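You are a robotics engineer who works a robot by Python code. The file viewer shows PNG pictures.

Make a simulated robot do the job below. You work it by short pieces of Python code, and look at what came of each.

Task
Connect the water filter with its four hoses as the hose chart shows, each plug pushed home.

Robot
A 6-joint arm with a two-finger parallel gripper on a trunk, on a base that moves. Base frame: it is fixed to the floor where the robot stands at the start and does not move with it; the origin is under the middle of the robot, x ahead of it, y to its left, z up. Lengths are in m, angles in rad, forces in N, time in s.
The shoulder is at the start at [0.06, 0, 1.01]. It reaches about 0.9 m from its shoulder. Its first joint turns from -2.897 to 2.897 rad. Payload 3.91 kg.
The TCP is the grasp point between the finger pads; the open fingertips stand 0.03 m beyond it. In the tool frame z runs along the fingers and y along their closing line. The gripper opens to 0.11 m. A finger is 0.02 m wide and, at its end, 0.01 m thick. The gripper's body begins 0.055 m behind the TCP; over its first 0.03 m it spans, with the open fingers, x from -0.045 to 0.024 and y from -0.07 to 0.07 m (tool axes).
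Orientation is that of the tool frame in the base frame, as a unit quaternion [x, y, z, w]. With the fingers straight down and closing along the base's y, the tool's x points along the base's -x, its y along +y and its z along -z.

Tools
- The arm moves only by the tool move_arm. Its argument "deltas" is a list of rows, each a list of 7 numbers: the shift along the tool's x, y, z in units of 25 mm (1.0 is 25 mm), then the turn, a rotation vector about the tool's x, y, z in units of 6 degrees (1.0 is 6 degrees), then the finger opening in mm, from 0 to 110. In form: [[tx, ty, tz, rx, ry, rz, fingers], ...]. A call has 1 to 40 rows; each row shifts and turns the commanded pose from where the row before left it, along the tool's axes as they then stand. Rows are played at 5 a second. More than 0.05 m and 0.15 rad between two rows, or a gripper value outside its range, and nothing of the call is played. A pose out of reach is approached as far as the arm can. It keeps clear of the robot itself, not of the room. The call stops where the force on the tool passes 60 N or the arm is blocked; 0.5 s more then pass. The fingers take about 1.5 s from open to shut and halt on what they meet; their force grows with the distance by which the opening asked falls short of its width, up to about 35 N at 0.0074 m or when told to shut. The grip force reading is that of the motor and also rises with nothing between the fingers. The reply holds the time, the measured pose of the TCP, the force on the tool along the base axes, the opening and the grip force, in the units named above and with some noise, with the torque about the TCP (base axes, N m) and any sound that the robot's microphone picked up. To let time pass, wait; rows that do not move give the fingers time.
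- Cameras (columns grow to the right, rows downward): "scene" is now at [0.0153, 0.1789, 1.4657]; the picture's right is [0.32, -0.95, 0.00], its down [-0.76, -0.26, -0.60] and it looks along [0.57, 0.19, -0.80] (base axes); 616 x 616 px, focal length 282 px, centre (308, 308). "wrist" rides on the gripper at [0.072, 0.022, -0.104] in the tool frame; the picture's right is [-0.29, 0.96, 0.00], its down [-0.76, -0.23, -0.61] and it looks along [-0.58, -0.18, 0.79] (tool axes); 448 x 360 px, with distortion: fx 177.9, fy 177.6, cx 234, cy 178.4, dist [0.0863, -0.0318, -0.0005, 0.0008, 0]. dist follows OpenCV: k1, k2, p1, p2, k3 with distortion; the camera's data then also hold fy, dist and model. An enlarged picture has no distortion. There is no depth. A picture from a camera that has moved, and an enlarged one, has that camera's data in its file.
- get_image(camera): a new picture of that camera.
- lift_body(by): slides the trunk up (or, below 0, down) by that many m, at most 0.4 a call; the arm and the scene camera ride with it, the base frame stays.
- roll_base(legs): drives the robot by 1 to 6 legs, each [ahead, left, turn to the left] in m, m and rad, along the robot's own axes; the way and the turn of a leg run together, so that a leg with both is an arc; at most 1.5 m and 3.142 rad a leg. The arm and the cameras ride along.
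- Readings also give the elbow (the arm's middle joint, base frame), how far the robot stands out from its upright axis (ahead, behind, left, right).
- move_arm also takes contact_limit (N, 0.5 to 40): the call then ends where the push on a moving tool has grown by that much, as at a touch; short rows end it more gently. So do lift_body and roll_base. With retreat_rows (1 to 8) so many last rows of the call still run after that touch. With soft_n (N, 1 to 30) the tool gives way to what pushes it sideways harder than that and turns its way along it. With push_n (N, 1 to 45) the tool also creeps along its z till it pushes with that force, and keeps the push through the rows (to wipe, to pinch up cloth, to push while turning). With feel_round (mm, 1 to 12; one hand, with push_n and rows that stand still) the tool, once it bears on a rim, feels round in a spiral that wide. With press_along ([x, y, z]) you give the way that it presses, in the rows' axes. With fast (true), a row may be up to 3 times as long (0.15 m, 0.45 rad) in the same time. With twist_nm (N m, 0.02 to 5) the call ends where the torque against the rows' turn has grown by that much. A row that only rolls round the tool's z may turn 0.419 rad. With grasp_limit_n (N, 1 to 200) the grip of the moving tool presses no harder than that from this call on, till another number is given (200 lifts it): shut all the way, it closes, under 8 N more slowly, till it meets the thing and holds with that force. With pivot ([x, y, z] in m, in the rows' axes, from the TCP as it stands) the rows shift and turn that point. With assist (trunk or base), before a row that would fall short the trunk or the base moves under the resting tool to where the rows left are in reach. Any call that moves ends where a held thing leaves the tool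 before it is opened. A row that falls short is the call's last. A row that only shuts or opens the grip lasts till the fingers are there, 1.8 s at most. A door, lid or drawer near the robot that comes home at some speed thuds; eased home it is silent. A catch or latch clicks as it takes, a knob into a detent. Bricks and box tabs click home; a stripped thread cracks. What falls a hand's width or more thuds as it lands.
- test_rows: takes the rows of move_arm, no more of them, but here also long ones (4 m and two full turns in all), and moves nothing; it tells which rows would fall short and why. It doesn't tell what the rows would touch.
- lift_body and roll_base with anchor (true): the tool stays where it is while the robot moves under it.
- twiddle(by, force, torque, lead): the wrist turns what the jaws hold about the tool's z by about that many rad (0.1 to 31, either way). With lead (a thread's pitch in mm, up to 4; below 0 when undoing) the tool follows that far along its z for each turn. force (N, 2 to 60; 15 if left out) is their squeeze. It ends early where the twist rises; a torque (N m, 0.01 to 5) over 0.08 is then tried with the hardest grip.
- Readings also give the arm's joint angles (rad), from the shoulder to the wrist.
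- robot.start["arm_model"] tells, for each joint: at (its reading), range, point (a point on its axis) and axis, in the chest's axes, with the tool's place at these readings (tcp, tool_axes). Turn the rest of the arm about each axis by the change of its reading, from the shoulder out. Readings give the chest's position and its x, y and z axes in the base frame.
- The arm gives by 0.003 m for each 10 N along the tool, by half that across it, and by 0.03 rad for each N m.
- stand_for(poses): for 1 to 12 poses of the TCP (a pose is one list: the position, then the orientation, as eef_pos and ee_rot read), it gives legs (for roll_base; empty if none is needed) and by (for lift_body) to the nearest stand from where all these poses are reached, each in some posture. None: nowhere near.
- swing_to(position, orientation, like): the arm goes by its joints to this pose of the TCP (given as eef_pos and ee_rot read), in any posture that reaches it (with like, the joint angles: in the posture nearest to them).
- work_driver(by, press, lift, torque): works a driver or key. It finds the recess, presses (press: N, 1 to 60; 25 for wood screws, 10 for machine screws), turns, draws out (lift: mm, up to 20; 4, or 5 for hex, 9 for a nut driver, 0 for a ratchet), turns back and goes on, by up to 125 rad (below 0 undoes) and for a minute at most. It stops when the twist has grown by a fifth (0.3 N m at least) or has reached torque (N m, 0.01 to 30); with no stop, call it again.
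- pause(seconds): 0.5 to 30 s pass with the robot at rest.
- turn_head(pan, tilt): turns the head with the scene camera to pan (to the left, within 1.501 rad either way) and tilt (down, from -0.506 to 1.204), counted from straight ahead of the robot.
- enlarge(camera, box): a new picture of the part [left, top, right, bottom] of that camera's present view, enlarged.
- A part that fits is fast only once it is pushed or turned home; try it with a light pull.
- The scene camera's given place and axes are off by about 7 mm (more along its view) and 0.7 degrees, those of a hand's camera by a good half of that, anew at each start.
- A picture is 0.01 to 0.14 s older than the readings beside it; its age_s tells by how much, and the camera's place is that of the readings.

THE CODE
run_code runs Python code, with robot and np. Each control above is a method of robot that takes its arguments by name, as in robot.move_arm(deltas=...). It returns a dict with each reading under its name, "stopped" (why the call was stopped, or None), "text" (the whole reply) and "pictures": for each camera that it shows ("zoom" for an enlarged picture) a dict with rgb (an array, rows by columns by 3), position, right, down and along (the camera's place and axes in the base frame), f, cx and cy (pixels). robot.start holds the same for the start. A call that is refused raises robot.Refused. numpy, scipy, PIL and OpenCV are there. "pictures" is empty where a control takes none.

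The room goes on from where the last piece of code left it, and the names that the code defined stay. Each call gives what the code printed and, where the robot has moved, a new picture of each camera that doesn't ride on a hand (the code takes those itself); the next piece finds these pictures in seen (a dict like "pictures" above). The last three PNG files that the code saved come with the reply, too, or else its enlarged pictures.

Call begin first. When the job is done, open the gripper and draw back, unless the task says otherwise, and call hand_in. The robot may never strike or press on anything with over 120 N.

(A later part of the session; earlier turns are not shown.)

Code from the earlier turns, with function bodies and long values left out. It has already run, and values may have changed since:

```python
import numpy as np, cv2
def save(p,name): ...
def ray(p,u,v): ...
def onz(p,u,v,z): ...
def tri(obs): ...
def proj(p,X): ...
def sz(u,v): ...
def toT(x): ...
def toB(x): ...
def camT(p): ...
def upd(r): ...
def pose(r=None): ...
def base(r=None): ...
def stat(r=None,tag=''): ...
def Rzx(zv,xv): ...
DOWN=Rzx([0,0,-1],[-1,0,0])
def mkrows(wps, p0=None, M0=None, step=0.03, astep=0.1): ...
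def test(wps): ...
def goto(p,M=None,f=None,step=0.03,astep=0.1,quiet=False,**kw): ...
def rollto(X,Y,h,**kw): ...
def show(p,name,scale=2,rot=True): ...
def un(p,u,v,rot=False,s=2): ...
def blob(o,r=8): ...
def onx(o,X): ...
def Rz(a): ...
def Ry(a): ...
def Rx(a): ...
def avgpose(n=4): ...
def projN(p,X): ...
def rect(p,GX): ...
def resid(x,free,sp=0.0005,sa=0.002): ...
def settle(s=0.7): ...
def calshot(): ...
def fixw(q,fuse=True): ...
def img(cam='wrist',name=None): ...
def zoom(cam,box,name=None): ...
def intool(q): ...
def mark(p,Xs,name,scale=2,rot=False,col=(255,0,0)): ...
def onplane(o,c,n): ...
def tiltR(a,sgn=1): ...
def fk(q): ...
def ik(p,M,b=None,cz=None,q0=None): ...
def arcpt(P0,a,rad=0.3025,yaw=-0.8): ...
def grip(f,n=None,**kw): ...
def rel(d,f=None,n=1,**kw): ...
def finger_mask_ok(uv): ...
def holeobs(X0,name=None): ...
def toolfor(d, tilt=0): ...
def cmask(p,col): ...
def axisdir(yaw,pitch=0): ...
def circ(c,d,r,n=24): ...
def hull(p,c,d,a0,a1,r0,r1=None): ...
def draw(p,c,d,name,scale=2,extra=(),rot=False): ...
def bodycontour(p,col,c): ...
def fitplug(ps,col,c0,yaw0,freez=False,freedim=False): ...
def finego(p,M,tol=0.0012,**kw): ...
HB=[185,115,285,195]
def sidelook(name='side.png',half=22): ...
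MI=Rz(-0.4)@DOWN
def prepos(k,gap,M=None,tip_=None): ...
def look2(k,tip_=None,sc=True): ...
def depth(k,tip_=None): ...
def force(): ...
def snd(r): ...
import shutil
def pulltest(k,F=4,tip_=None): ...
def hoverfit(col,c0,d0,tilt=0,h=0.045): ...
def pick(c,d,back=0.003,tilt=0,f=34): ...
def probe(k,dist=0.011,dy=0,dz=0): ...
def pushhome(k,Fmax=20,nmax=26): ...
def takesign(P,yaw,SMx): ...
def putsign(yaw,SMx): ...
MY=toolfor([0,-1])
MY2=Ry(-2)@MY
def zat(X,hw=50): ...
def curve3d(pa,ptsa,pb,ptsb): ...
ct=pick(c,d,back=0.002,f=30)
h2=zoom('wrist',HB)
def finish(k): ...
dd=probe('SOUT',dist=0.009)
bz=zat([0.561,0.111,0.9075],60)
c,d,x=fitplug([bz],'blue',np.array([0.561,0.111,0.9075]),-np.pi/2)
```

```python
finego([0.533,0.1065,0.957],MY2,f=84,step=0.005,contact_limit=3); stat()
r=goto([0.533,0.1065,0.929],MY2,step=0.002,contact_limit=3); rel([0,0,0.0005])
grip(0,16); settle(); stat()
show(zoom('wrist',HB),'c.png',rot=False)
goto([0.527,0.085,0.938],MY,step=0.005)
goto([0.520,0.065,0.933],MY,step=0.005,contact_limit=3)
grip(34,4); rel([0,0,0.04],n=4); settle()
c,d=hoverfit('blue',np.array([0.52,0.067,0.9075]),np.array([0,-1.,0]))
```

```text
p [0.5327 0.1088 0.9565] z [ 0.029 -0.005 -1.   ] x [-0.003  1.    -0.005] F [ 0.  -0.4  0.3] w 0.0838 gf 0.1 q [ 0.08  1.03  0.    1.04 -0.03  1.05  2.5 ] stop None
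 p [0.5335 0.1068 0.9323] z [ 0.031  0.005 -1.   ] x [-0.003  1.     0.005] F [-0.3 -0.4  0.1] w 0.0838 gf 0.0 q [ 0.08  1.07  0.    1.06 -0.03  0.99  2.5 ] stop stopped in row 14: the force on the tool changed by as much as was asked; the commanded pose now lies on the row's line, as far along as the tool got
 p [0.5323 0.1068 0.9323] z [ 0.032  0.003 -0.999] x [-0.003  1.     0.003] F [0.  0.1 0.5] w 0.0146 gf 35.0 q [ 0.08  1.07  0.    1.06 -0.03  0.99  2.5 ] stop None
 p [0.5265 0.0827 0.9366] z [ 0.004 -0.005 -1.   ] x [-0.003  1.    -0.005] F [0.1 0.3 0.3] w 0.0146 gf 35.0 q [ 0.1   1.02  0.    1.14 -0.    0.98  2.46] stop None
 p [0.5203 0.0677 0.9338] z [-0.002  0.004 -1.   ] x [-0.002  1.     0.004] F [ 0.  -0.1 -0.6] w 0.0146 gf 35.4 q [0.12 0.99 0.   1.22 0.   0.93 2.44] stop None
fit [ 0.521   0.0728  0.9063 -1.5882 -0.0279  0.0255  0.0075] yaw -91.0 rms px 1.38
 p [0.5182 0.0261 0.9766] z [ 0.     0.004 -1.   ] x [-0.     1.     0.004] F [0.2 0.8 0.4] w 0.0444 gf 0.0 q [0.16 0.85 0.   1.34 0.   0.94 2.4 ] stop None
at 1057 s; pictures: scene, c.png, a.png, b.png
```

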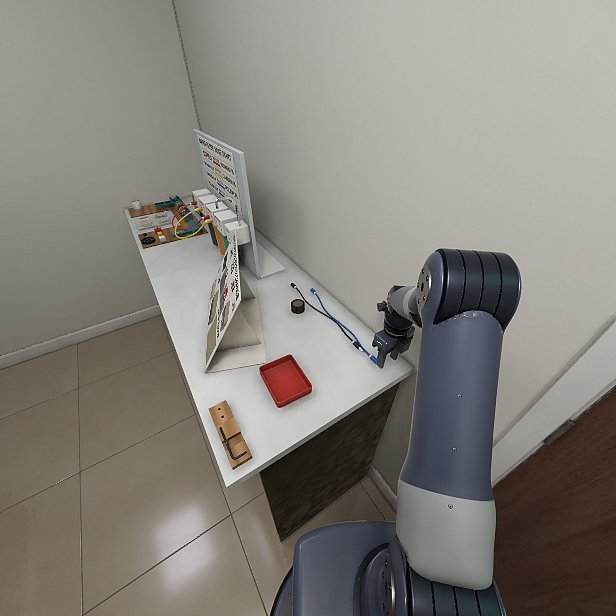

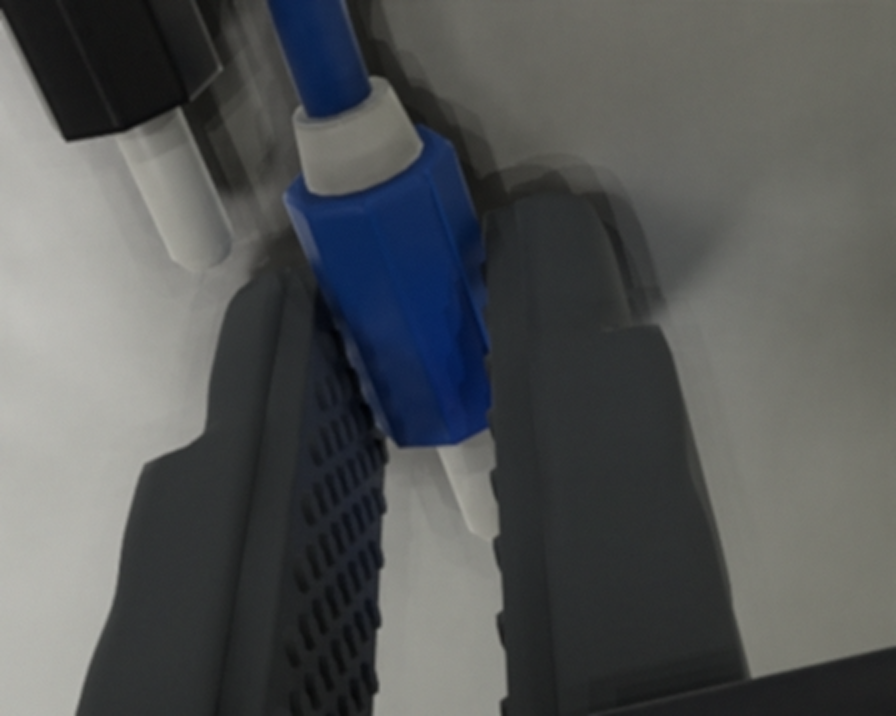

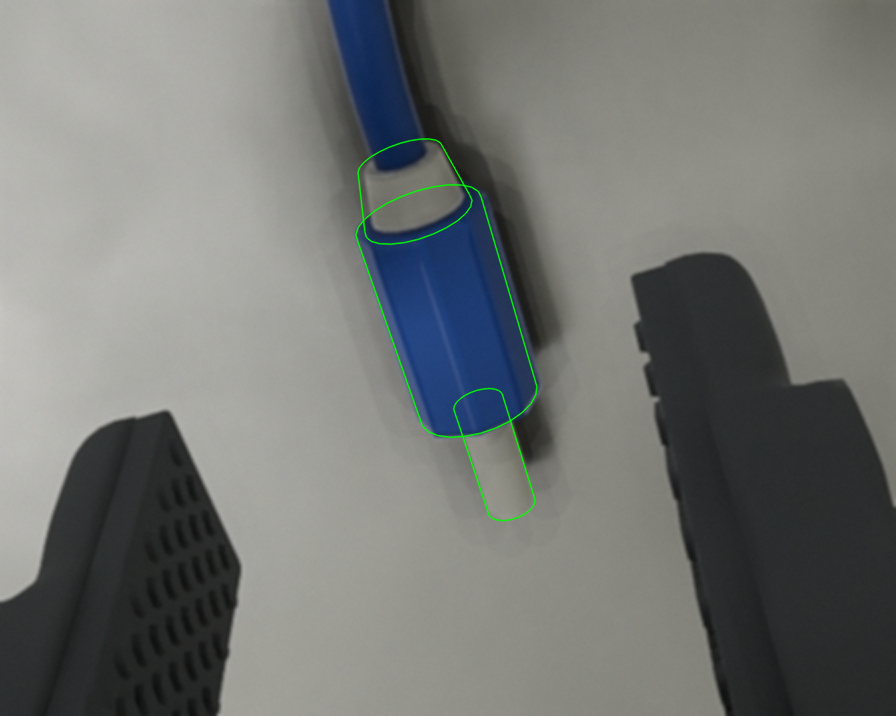

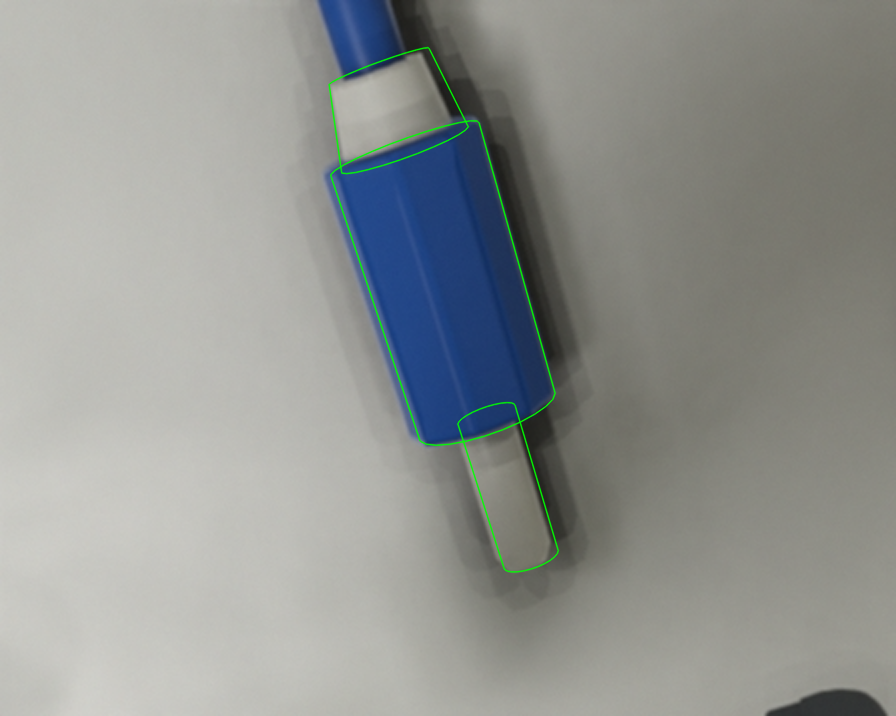

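```python
ct=pick(c,d,back=0.002,f=32)
rel([0,0.003,0.04],n=4); settle()
h2=zoom('wrist',HB); draw(intool(h2),np.array([-0.003,0.0008,0.0235]),np.array([-1.,0,0]),'a.png')
M3=Rx(15)@Ry(-30)@MY
print(ik([0.50,0.08,1.35],M3))
goto([0.52,0.12,1.15],Ry(-15)@MY,step=0.012)
goto([0.50,0.08,1.35],M3,step=0.01)
goto([0.40,-0.05,1.37],Ry(-20)@MY,step=0.01); settle(1.0)
```

```text
p [0.5223 0.076  0.9298] z [ 0.001 -0.003 -1.   ] x [ 0.016  1.    -0.003] F [0.4 0.2 0.6] w 0.0326 gf 0.0 q [ 0.11  1.02  0.    1.18 -0.    0.94  2.48] stop stopped in row 13: the force on the tool changed by as much as was asked; the commanded pose now lies on the row's line, as far along as the tool got
 p [0.5216 0.0758 0.9291] z [ 0.003 -0.002 -1.   ] x [ 0.016  1.    -0.002] F [ 0.3 -0.1  2.5] w 0.0143 gf 30.8 q [ 0.11  1.01  0.    1.18 -0.    0.94  2.48] stop None
plug in tool [-0.003  -0.0006  0.0216]
(array([-0.05,  0.37,  0.  ,  1.02, -0.34,  1.28,  2.71]), 0.0, array([ 0.23 , -0.257,  1.489]), array([0.397, 0.034, 1.521]))
 p [0.5209 0.1198 1.1501] z [ 0.258 -0.005 -0.966] x [ 0.002  1.    -0.005] F [-0.1 -0.4 -1.1] w 0.0143 gf 30.5 q [-0.02  0.75  0.    0.97 -0.23  1.29  2.64] stop None
 p [0.501  0.0781 1.3473] z [ 0.503  0.23  -0.833] x [-0.001  0.964  0.265] F [-1.   0.2 -0.3] w 0.0143 gf 30.4 q [-0.04  0.38  0.    1.02 -0.34  1.27  2.7 ] stop None
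 p [ 0.401  -0.0499  1.3726] z [ 0.342  0.002 -0.94 ] x [-0.006  1.    -0.   ] F [-0.5 -0.7 -0.7] w 0.0143 gf 31.0 q [-0.1   0.1   0.    1.21 -0.31  1.67  2.6 ] stop None
at 1083 s; pictures: scene, a.png
```

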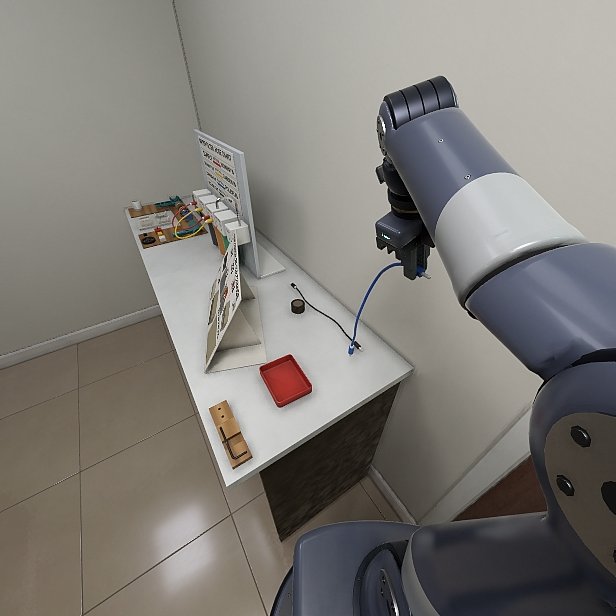

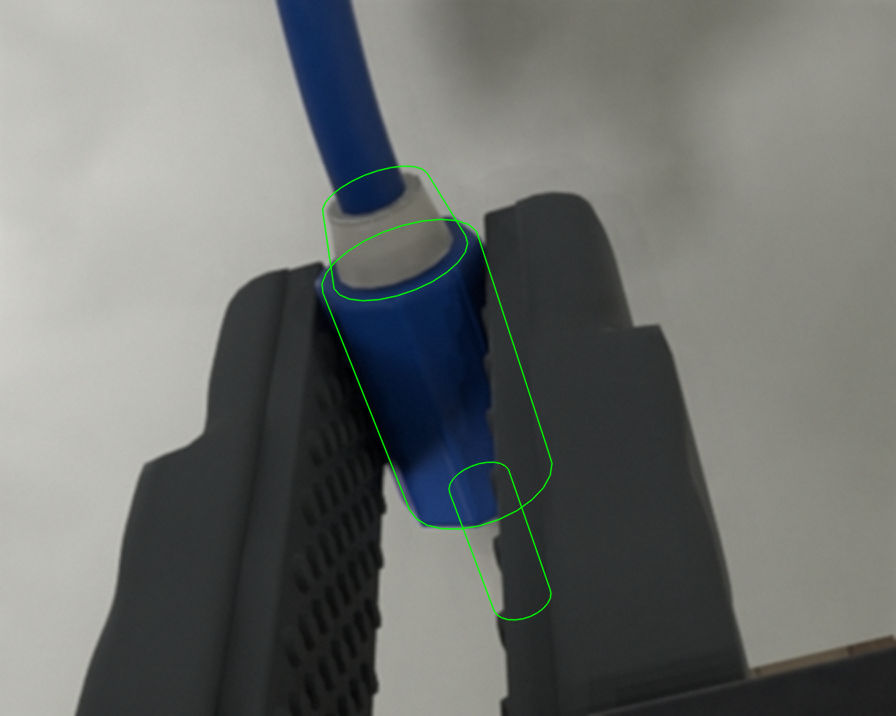

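```python
goto([0.36,-0.08,1.365],Rz(20)@DOWN,step=0.012,astep=0.06)
rollto(-0.56,-0.40,1.0)
rollto(-0.58,0.89,1.0)
b=base(); upd(robot.roll_base(legs=[[0,0,float(-b[2])]])); b=base()
Mh=Rz(60)@DOWN
goto([b[0]+0.40,b[1],1.355],Mh,step=0.015,astep=0.06)
rollto(-0.33,0.89,0.0)
goto([0.21,0.90,1.335],Mh,step=0.01,astep=0.06); settle(1.5)
goto([0.22,0.92,1.27],Rz(58)@DOWN,step=0.008,astep=0.04); settle(); img('scene','a.png')
goto([0.25,0.99,1.21],Rz(45)@DOWN,step=0.008,astep=0.04); settle(); img('scene','b.png')
goto([0.285,1.05,1.17],Rz(15)@DOWN,step=0.008,astep=0.04)
goto([0.29,1.054,1.125],MI,step=0.008,astep=0.04); settle()
show(img('wrist'),'w.png',rot=False)
```

```text
p [ 0.3586 -0.0805  1.3643] z [-0.009  0.005 -1.   ] x [-0.94  -0.342  0.007] F [ 1.1 -0.2 -0.8] w 0.0143 gf 30.4 q [0.03 0.07 0.   1.22 0.01 1.86 0.62] stop None
base [-0.5661 -0.3951  0.9966] None
base [-0.5996  0.8746  0.9886] None
 p [-0.1999  0.8779  1.3539] z [-0.007  0.001 -1.   ] x [-0.5   -0.866  0.002] F [ 0.1 -0.4 -1.3] w 0.0143 gf 30.5 q [-0.01  0.1   0.    1.22  0.    1.82 -1.04] stop None
base [-0.3312  0.8843 -0.0184] None
 p [0.2085 0.8998 1.3353] z [ 0.     0.003 -1.   ] x [-0.501 -0.865 -0.002] F [-0.1  0.5 -0.8] w 0.0143 gf 30.5 q [-0.04  0.5   0.    0.78  0.    1.86 -1.02] stop None
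 p [0.2225 0.9216 1.2716] z [-0.003 -0.008 -1.   ] x [-0.523 -0.853  0.009] F [ 0.3 -0.2 -1.2] w 0.0143 gf 30.6 q [-0.09  0.53  0.    0.93 -0.    1.69 -0.95] stop None
 p [0.2498 0.9914 1.2087] z [ 0.001  0.006 -1.   ] x [-0.712 -0.702 -0.004] F [-0.4 -0.  -1.4] w 0.0143 gf 30.5 q [-0.21  0.64  0.    0.94  0.01  1.55 -0.58] stop None
 p [0.2835 1.0493 1.1698] z [-0.001 -0.003 -1.   ] x [-0.965 -0.262  0.002] F [-0.8  0.2  0.5] w 0.0143 gf 30.5 q [-0.3   0.81  0.    0.78 -0.    1.55  0.02] stop None
 p [0.2916 1.0534 1.124 ] z [ 0.001 -0.002 -1.   ] x [-1.     0.009 -0.001] F [-0.2  0.4  0.3] w 0.0143 gf 30.2 q [-0.3   0.86  0.    0.83 -0.    1.45  0.3 ] stop None
at 1193 s; pictures: scene, a.png, b.png, w.png
```

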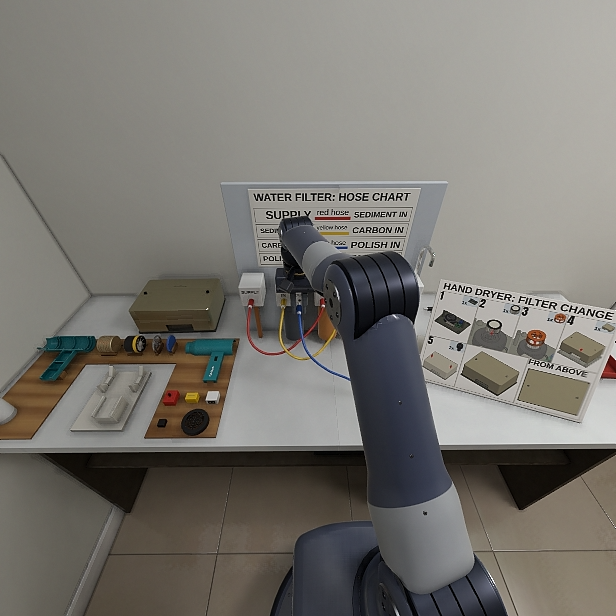

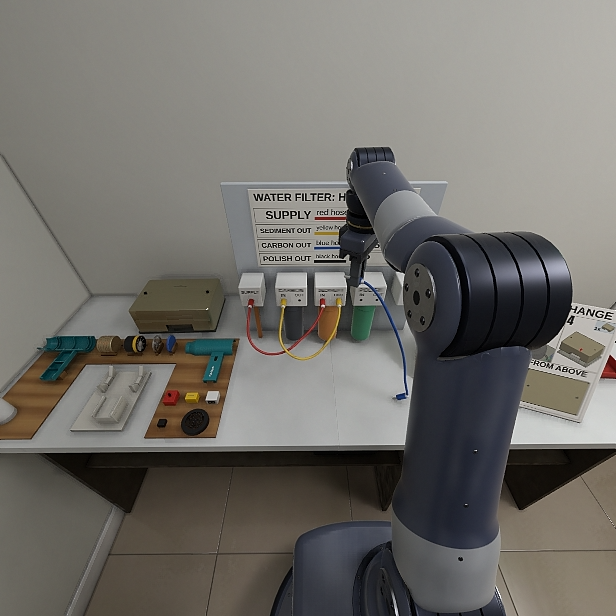

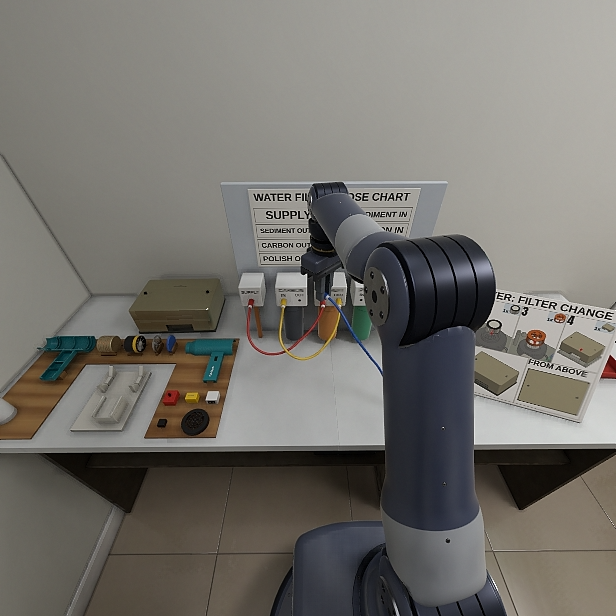

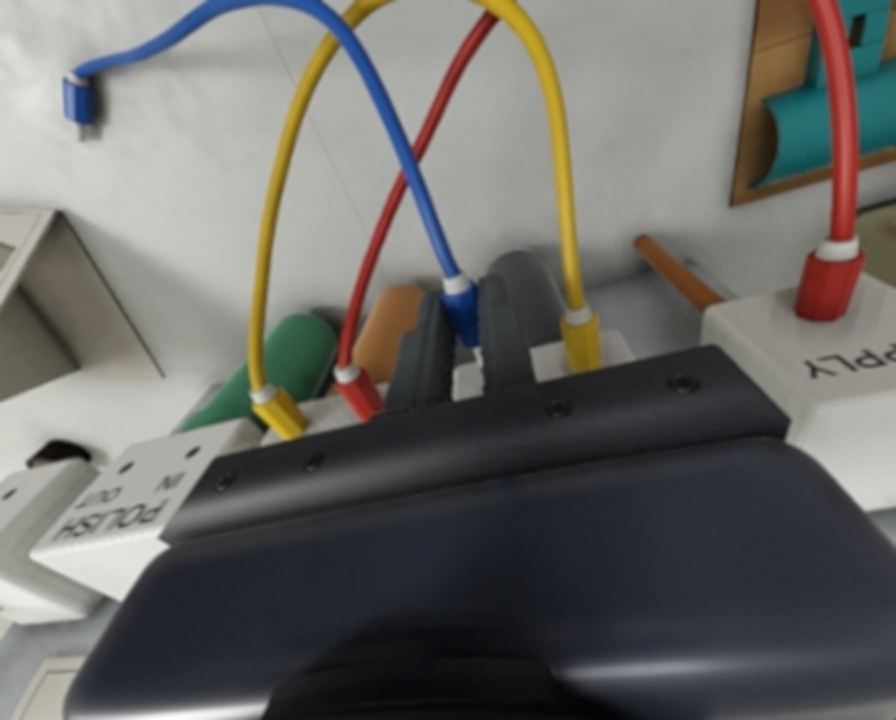

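```python
tip=np.array([-0.0297,0.0009,0.0222])
finego(prepos('COUT',0.003),MI,step=0.004,contact_limit=3); settle(); stat(); print(depth('COUT'))
z=look2('COUT')
```

```text
p [0.3032 1.0546 1.122 ] z [ 0.001 -0.002 -1.   ] x [-1.     0.009 -0.001] F [ 0.5 -0.2 -0.1] w 0.0143 gf 31.2 q [-0.3   0.9   0.    0.76 -0.    1.48  0.29] stop None
[-4.3  0.4 -0.2]
tip-port mm [-3.1  1.9 -0.3]
at 1196 s; pictures: scene, a.png, b.png
```

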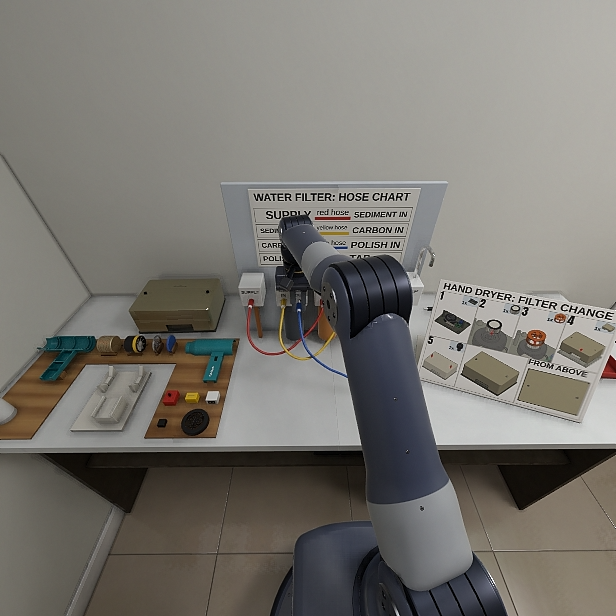

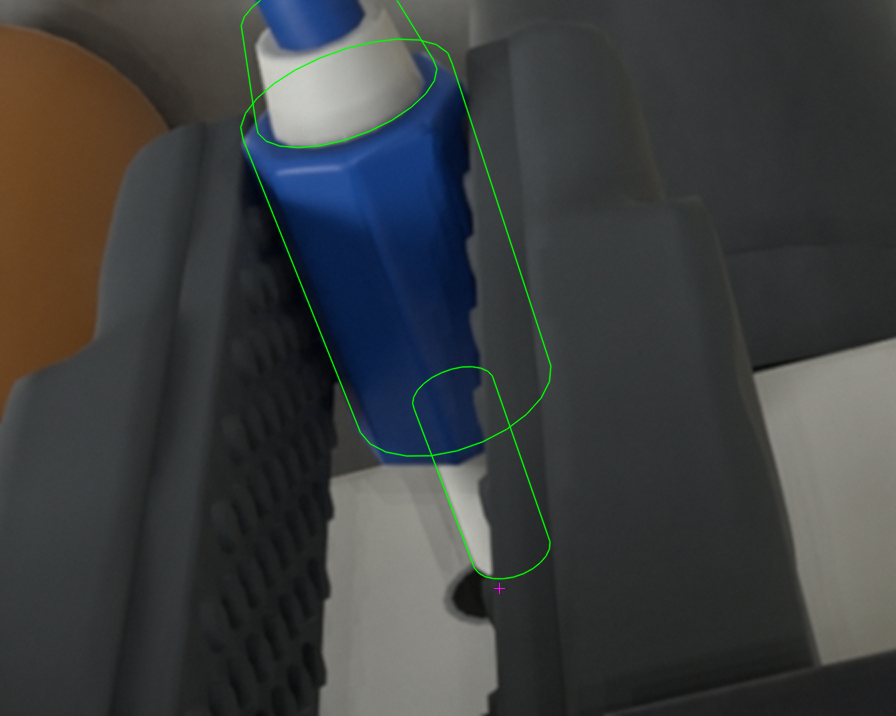

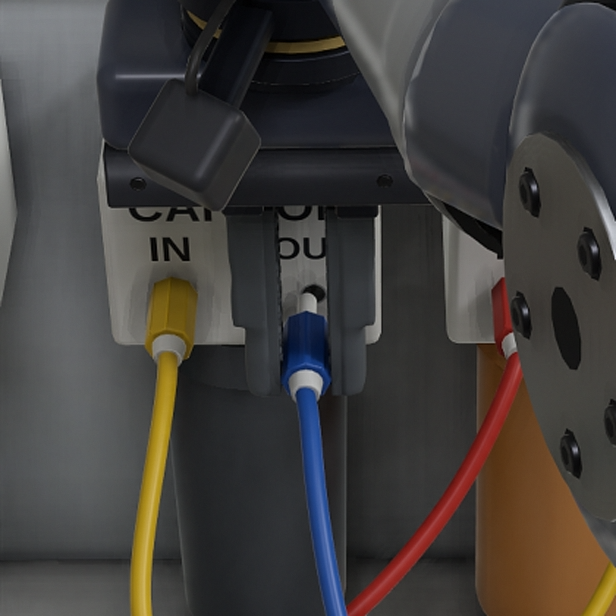

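```python
rel([0.001,-0.002,0.0003]); settle(); print(depth('COUT'))
z=look2('COUT'); shutil.copy('b.png','c.png')
dd=probe('COUT',dist=0.009)
if dd>2.5: ok=finish('COUT')
else: look2('COUT')
```

```text
[-1.9  0.1  0.9]
tip-port mm [-1.6 -0.6  0.8]
probe True [ 4.5 -1.  -0.5] [-1.3  0.3 -3. ] []
[ 4.5 -1.  -0.5] [-3.6 -0.2  0.2] [] 
[ 5.6 -1.   1.8] [-3.3 -0.2 -0.5] [] 
[ 6.6 -0.  -0.5] [-3.6 -0.6 -0.3] [] 
[ 8.2 -0.9 -0.1] [-5.7  0.1  0.1] [] 
[ 8.6 -0.9 -0. ] [-6.5  0.7  0. ] [] 
[ 9.9 -0.8 -0.7] [-8.7  1.  -0.6] [] 
[10.2 -0.8 -0.5] [-11.1   1.8  -0.9] [] 
[12.8 -0.9  0.5] [-10.3   0.3  -0.8] [] 
[14.9 -1.3 -0.1] [-9.2  0.8 -0.1] ['heard: snap'] 
[15.7 -0.9  0.1] [-12.6   0.1   0.5] [] 
[15.6 -0.9  0.1] [-15.7  -0.2   0.6] [] 
[15.6 -0.9  0.1] [-18.1  -0.9   0.1] [] 
[15.7 -0.9 -0. ] [-23.6  -2.3  -1.7] [] 
snap True
relax [15.6 -0.9  0. ] [-5.8  0.4 -1.1]
pull [15.6 -0.9  0.2] [-0.3 -0.4  0.2]
pull [15.7 -0.9  0.2] [ 2.5  0.3 -1.7]
pull [15.6 -0.8  0.2] [ 6.9  0.3 -0.9]
rest [15.6 -0.8  0.2] [-3.  -0.4 -1.4]
at 1221 s; pictures: scene, b.png, c.png, a.png
```

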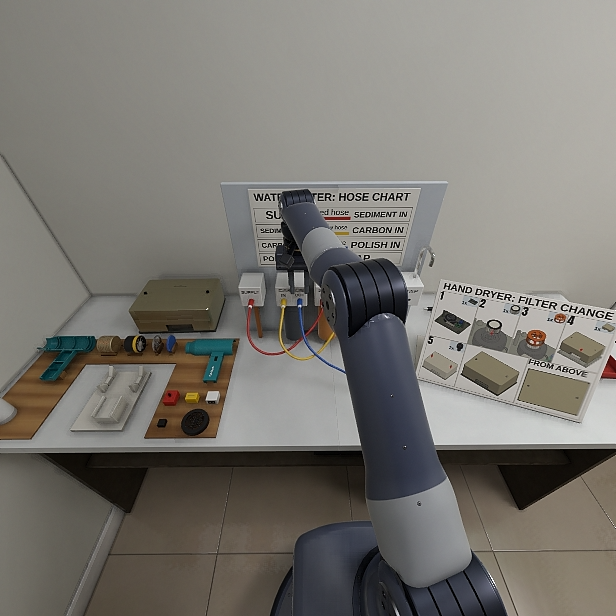

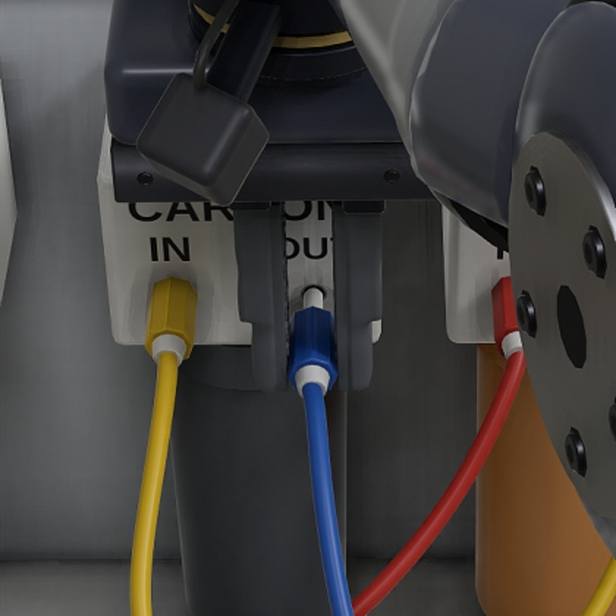

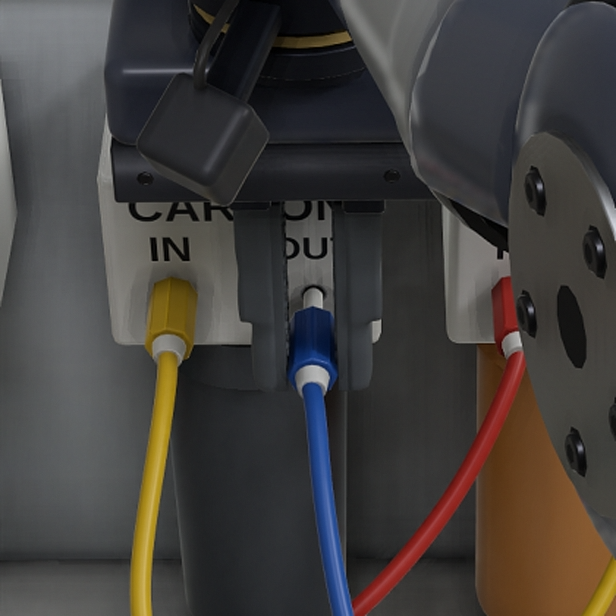

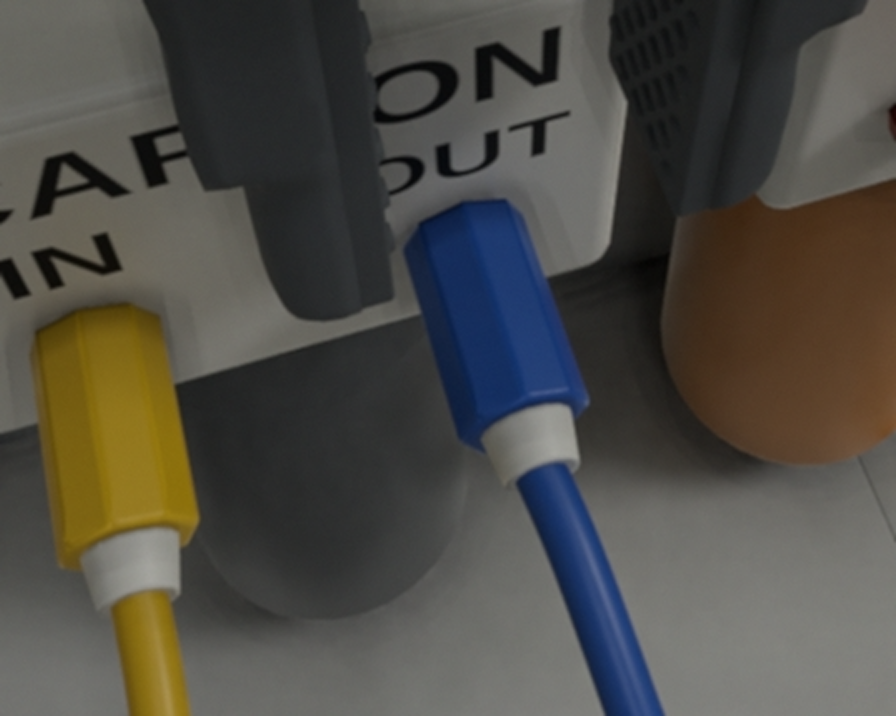

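```python
goto([0.06,0.95,1.26],DOWN,f=44)
rollto(-0.33,0.715,0.0)
goto([0.13,0.83,1.22],DOWN); settle()
w=img('wrist'); show(w,'w.png',rot=False)
```

```text
p [0.0581 0.9499 1.2577] z [ 0.006 -0.    -1.   ] x [-1.    -0.004 -0.006] F [0.2 0.3 0.4] w 0.0443 gf 0.1 q [-0.2   0.08  0.    1.52 -0.    1.53  0.18] stop None
base [-0.3291  0.719  -0.0114] None
 p [0.1295 0.8318 1.2201] z [ 0.003 -0.003 -1.   ] x [-1.     0.007 -0.003] F [ 0.5  0.7 -0.4] w 0.0443 gf 0.0 q [-0.29  0.31  0.    1.38 -0.    1.45  0.28] stop None
at 1227 s; pictures: scene, w.png
```

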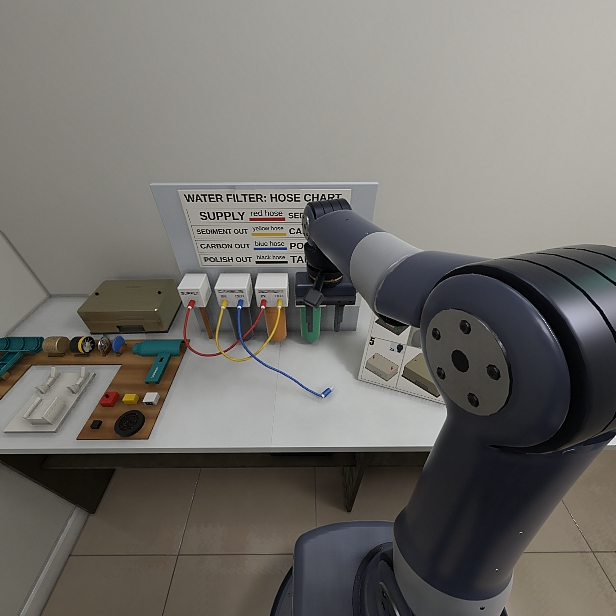

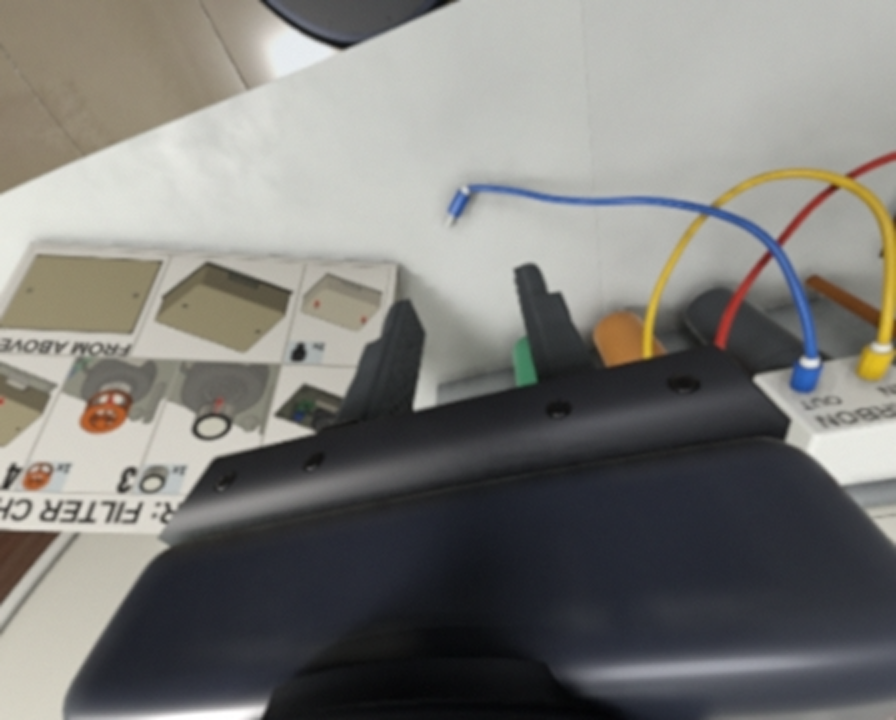

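```python
a=onz(*un(w,466,188),0.9075); b_=onz(*un(w,448,223),0.9075); c0=onz(*un(w,459,204),0.9075); d0=(b_-a)/np.linalg.norm(b_-a); print(c0,d0)
goto([c0[0]-0.02,c0[1],1.1],toolfor(d0))
c,d=hoverfit('blue',c0,d0)
```

```text
[0.1575 0.8111 0.9075] [ 0.6746 -0.7382  0.    ]
 p [0.1394 0.8098 1.1003] z [-0.009  0.005 -1.   ] x [-0.678  0.735  0.01 ] F [ 0.4  0.5 -0.3] w 0.0443 gf 0.0 q [-0.23  0.45  0.    1.57  0.01  1.12  1.04] stop None
fit [ 0.1571  0.8109  0.9074 -0.8379 -0.0251  0.0255  0.0076] yaw -48.0 rms px 1.59
 p [0.1871 0.7799 0.9763] z [-0.004  0.001 -1.   ] x [-0.671  0.741  0.003] F [0.1 0.4 0.1] w 0.0443 gf 0.0 q [-0.15  0.75  0.    1.53  0.    0.86  0.97] stop None
at 1234 s; pictures: scene, a.png, b.png
```

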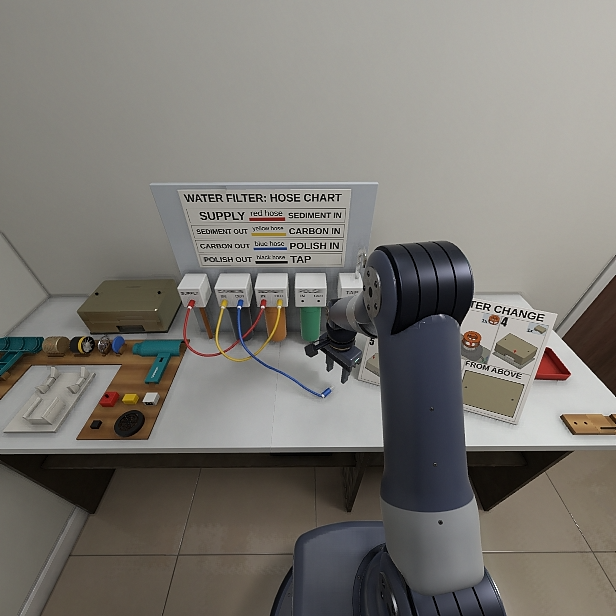

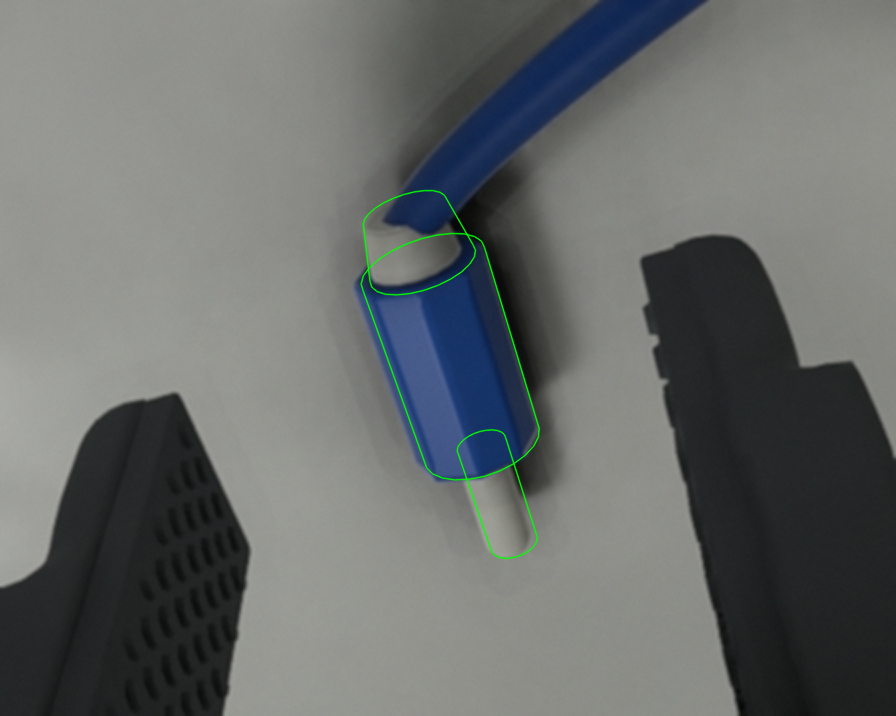

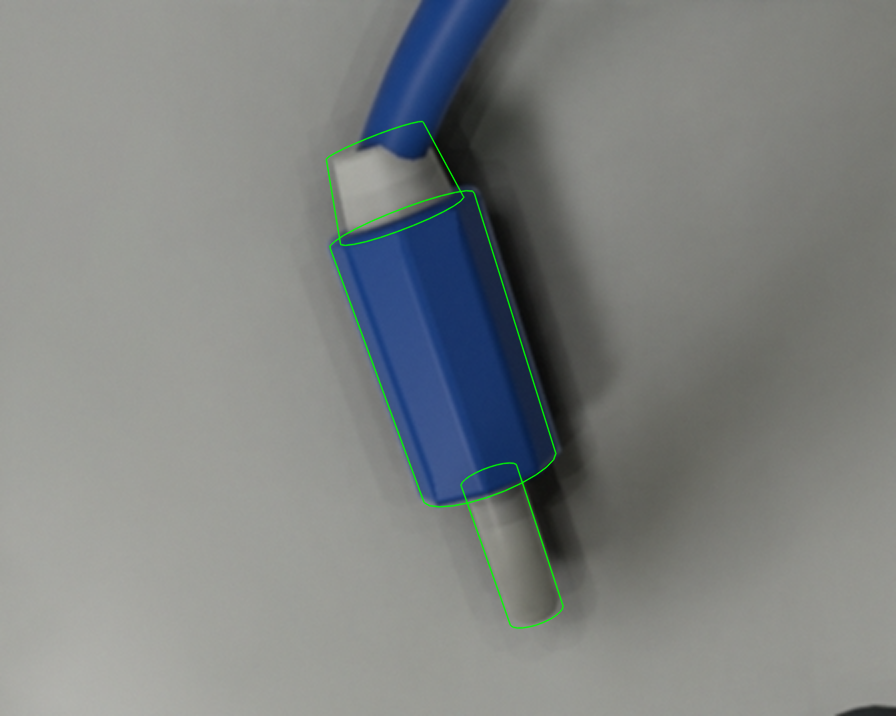

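```python
ct=pick(c,d,back=0.002,f=30)
rel([0,0,0.04],n=4); settle()
h2=zoom('wrist',HB); draw(intool(h2),np.array([-0.003,0.0008,0.0235]),np.array([-1.,0,0]),'c.png')
goto([0.17,0.83,1.10],Rz(-35)@DOWN,step=0.01,astep=0.05)
goto([0.27,0.875,1.125],MI,step=0.01,astep=0.05); settle()
tip=np.array([-0.0278+ct[0],0.0014,0.0220])
finego(prepos('PIN',0.003),MI,step=0.004,contact_limit=3); settle(); stat(); print(depth('PIN'))
z=look2('PIN')
```

```text
p [0.1553 0.8122 0.929 ] z [-0.001  0.004 -1.   ] x [-0.67   0.742  0.004] F [-0.6 -0.5  1.5] w 0.0304 gf 1.0 q [-0.23  0.81  0.    1.63  0.01  0.7   1.04] stop stopped in row 13: the force on the tool changed by as much as was asked; the commanded pose now lies on the row's line, as far along as the tool got
 p [0.1552 0.8127 0.929 ] z [-0.003  0.009 -1.   ] x [-0.669  0.743  0.008] F [0.9 0.2 1.4] w 0.0145 gf 22.5 q [-0.23  0.81  0.    1.63  0.01  0.7   1.04] stop None
plug in tool [-0.0028  0.0001  0.0215]
 p [0.1709 0.8316 1.0979] z [-0.    -0.002 -1.   ] x [-0.819  0.574 -0.001] F [-0.4 -0.3 -0.7] w 0.0145 gf 23.2 q [-0.27  0.53  0.    1.46 -0.    1.15  0.87] stop None
 p [0.2661 0.875  1.1277] z [ 0.004  0.001 -1.   ] x [-1.     0.005 -0.004] F [ 0.1 -0.  -0.6] w 0.0148 gf 22.7 q [-0.3   0.77  0.    0.98  0.    1.39  0.29] stop None
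 p [0.3014 0.8771 1.1238] z [ 0.  0. -1.] x [-1.     0.007  0.   ] F [-0.5 -0.5 -0.2] w 0.0147 gf 22.8 q [-0.28  0.88  0.    0.8   0.    1.46  0.28] stop None
[-3.9  2.3  1.8]
tip-port mm [-3.1  1.7  0.4]
at 1258 s; pictures: scene, c.png, a.png, b.png
```

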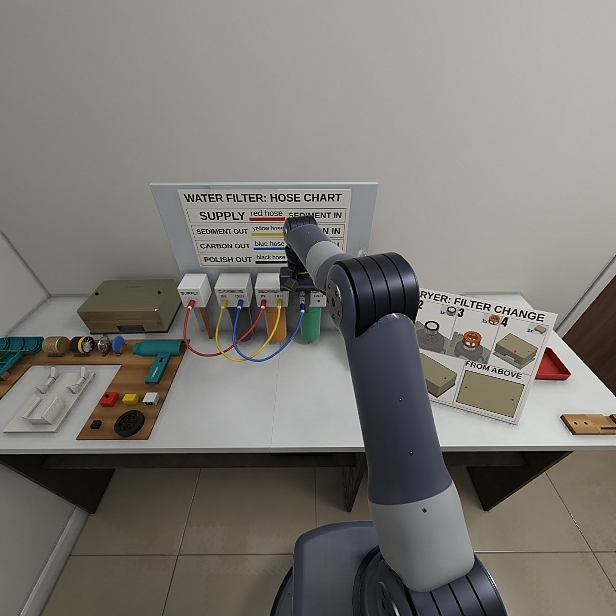

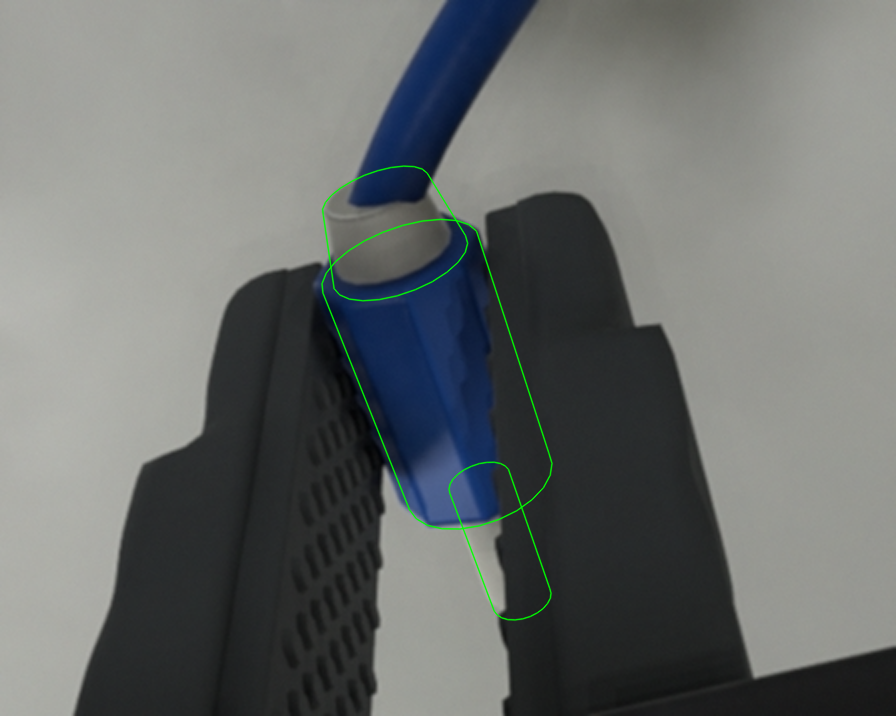

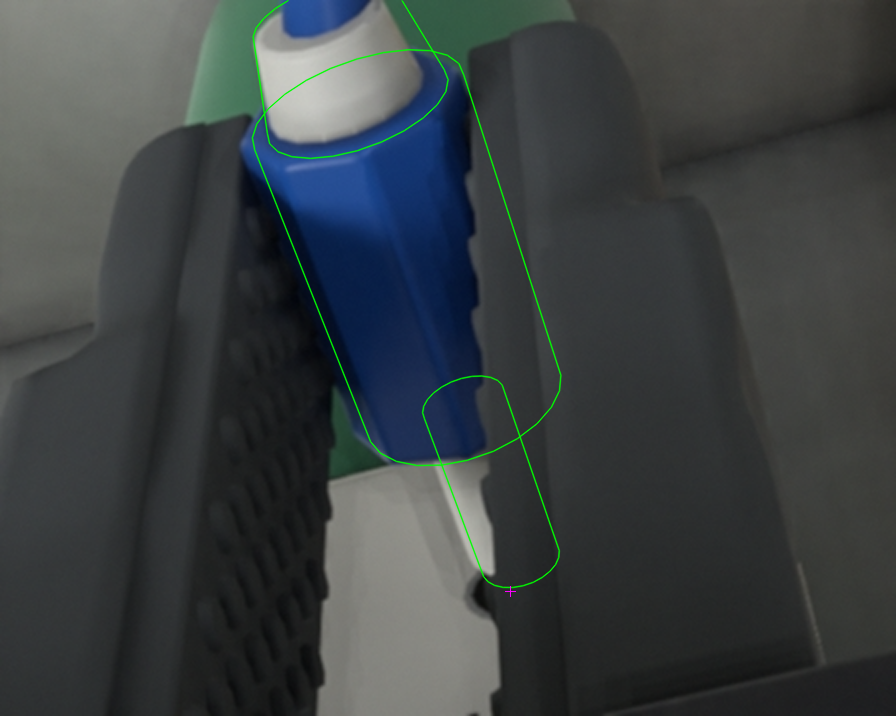

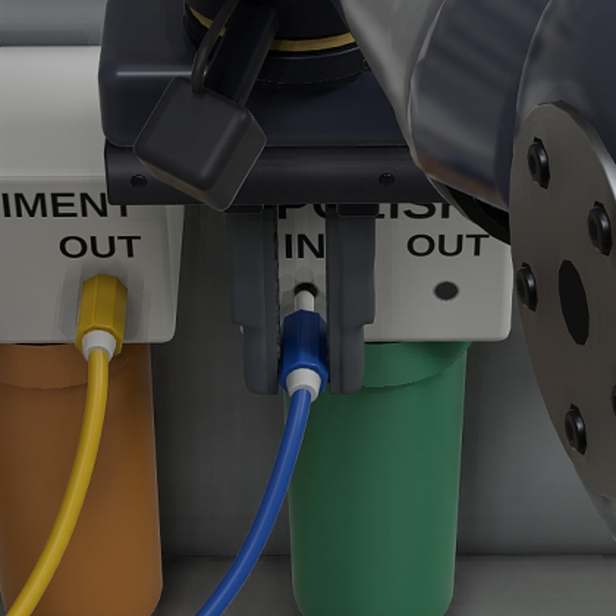

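```python
dd=probe('PIN',dist=0.011,dy=-0.0005,dz=0.0005)
if dd>2.8: ok=finish('PIN')
else: look2('PIN')
```

```text
probe True [ 6.5  0.6 -0.2] [ 2.7  0.7 -1.8] []
[ 6.5  0.5 -0.2] [0.5 0.9 0.5] [] 
[6.3 0.9 0.5] [-3.2  0.3  0.4] [] 
[ 8.3  0.2 -0.4] [-3.6  0.3 -0.6] [] 
[ 8.8  0.2 -0.4] [-5.7  0.1 -0.1] [] 
[9.8 0.5 1. ] [-7.2 -2.5 -0.3] [] 
[11.2  0.4  0.2] [-10.3  -1.9   0. ] [] 
[11.2 -0.2  0.9] [-13.1  -0.9   0.5] [] 
[13.8  0.9  0.6] [-9.9  0.7  0.9] [] 
[15.7  0.2 -0.3] [-10.5  -0.4   1.5] ['heard: snap'] 
[15.7  0.1 -0.3] [-13.   -0.8   1.8] [] 
[15.6  0.1 -0.3] [-17.3  -1.3   0.4] [] 
[15.7  0.1 -0.3] [-20.4  -1.3   0.7] [] 
snap True
relax [15.7  0.2 -0.2] [-4.8  1.6  0.9]
pull [15.7  0.1 -0.2] [-1.5  1.6  0.1]
pull [15.7  0.1 -0.3] [ 3.   3.1 -1.2]
pull [15.7  0.1 -0.1] [ 5.   2.9 -2.3]
rest [15.7  0.1 -0.3] [-0.2  1.2 -2.6]
at 1281 s; pictures: scene, a.png
```

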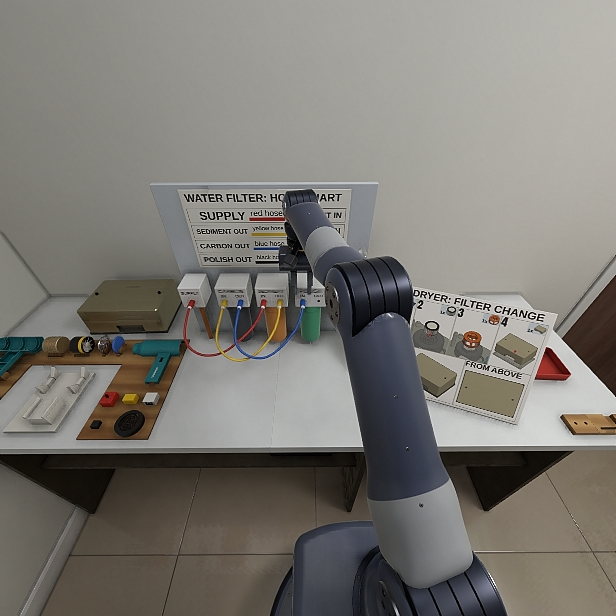

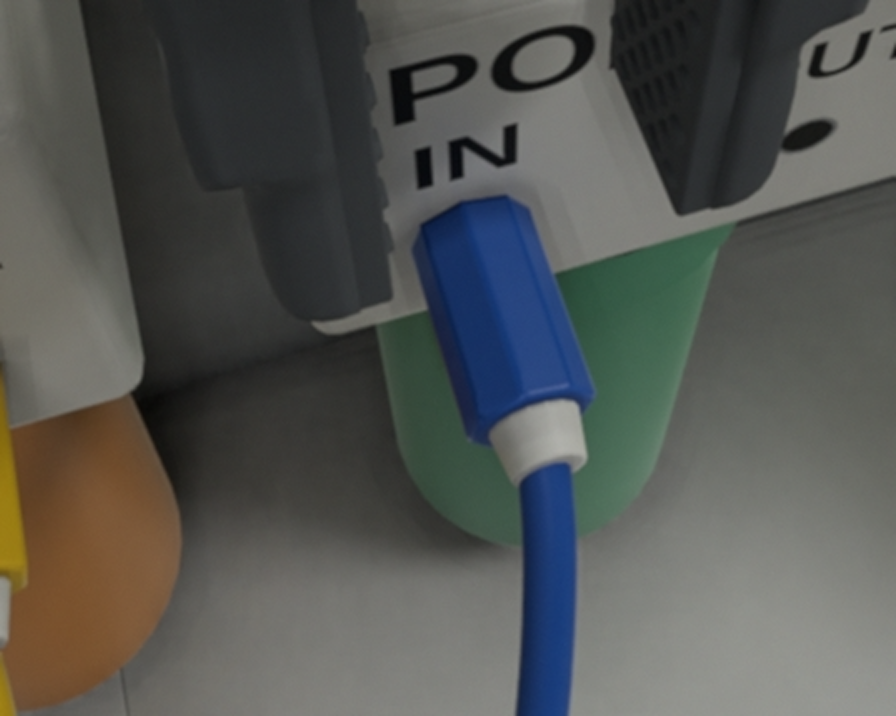

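```python
goto([0.2,0.86,1.25],DOWN,f=110)
Mv=Rz(-50)@Ry(-45)@DOWN
goto([0.20,0.85,1.27],Mv); settle()
f1=zat([0.33,0.722,1.24],90); show(f1,'a.png')
Mv=Rz(-10)@Ry(-45)@DOWN
goto([0.15,0.75,1.27],Mv); settle()
f2=zat([0.33,0.722,1.24],70); show(f2,'b.png')
```

```text
p [0.1963 0.8595 1.2524] z [ 0.005 -0.003 -1.   ] x [-1.    -0.004 -0.005] F [ 0.1  0.4 -0.2] w 0.1101 gf 0.0 q [-0.31  0.5   0.    1.02 -0.    1.61  0.29] stop None
 p [0.2008 0.8496 1.2666] z [ 0.452 -0.542 -0.708] x [-0.454  0.544 -0.706] F [ 0.   0.7 -0.1] w 0.1101 gf 0.1 q [-0.58  0.42  0.    1.28 -0.79  1.4   1.57] stop None
 p [0.1503 0.7485 1.2715] z [ 0.697 -0.122 -0.707] x [-0.696  0.121 -0.707] F [-0.8 -0.4 -0.4] w 0.1101 gf 0.0 q [-0.21 -0.04  0.    1.78 -0.41  0.69  0.59] stop None
at 1289 s; pictures: scene, a.png, b.png
```

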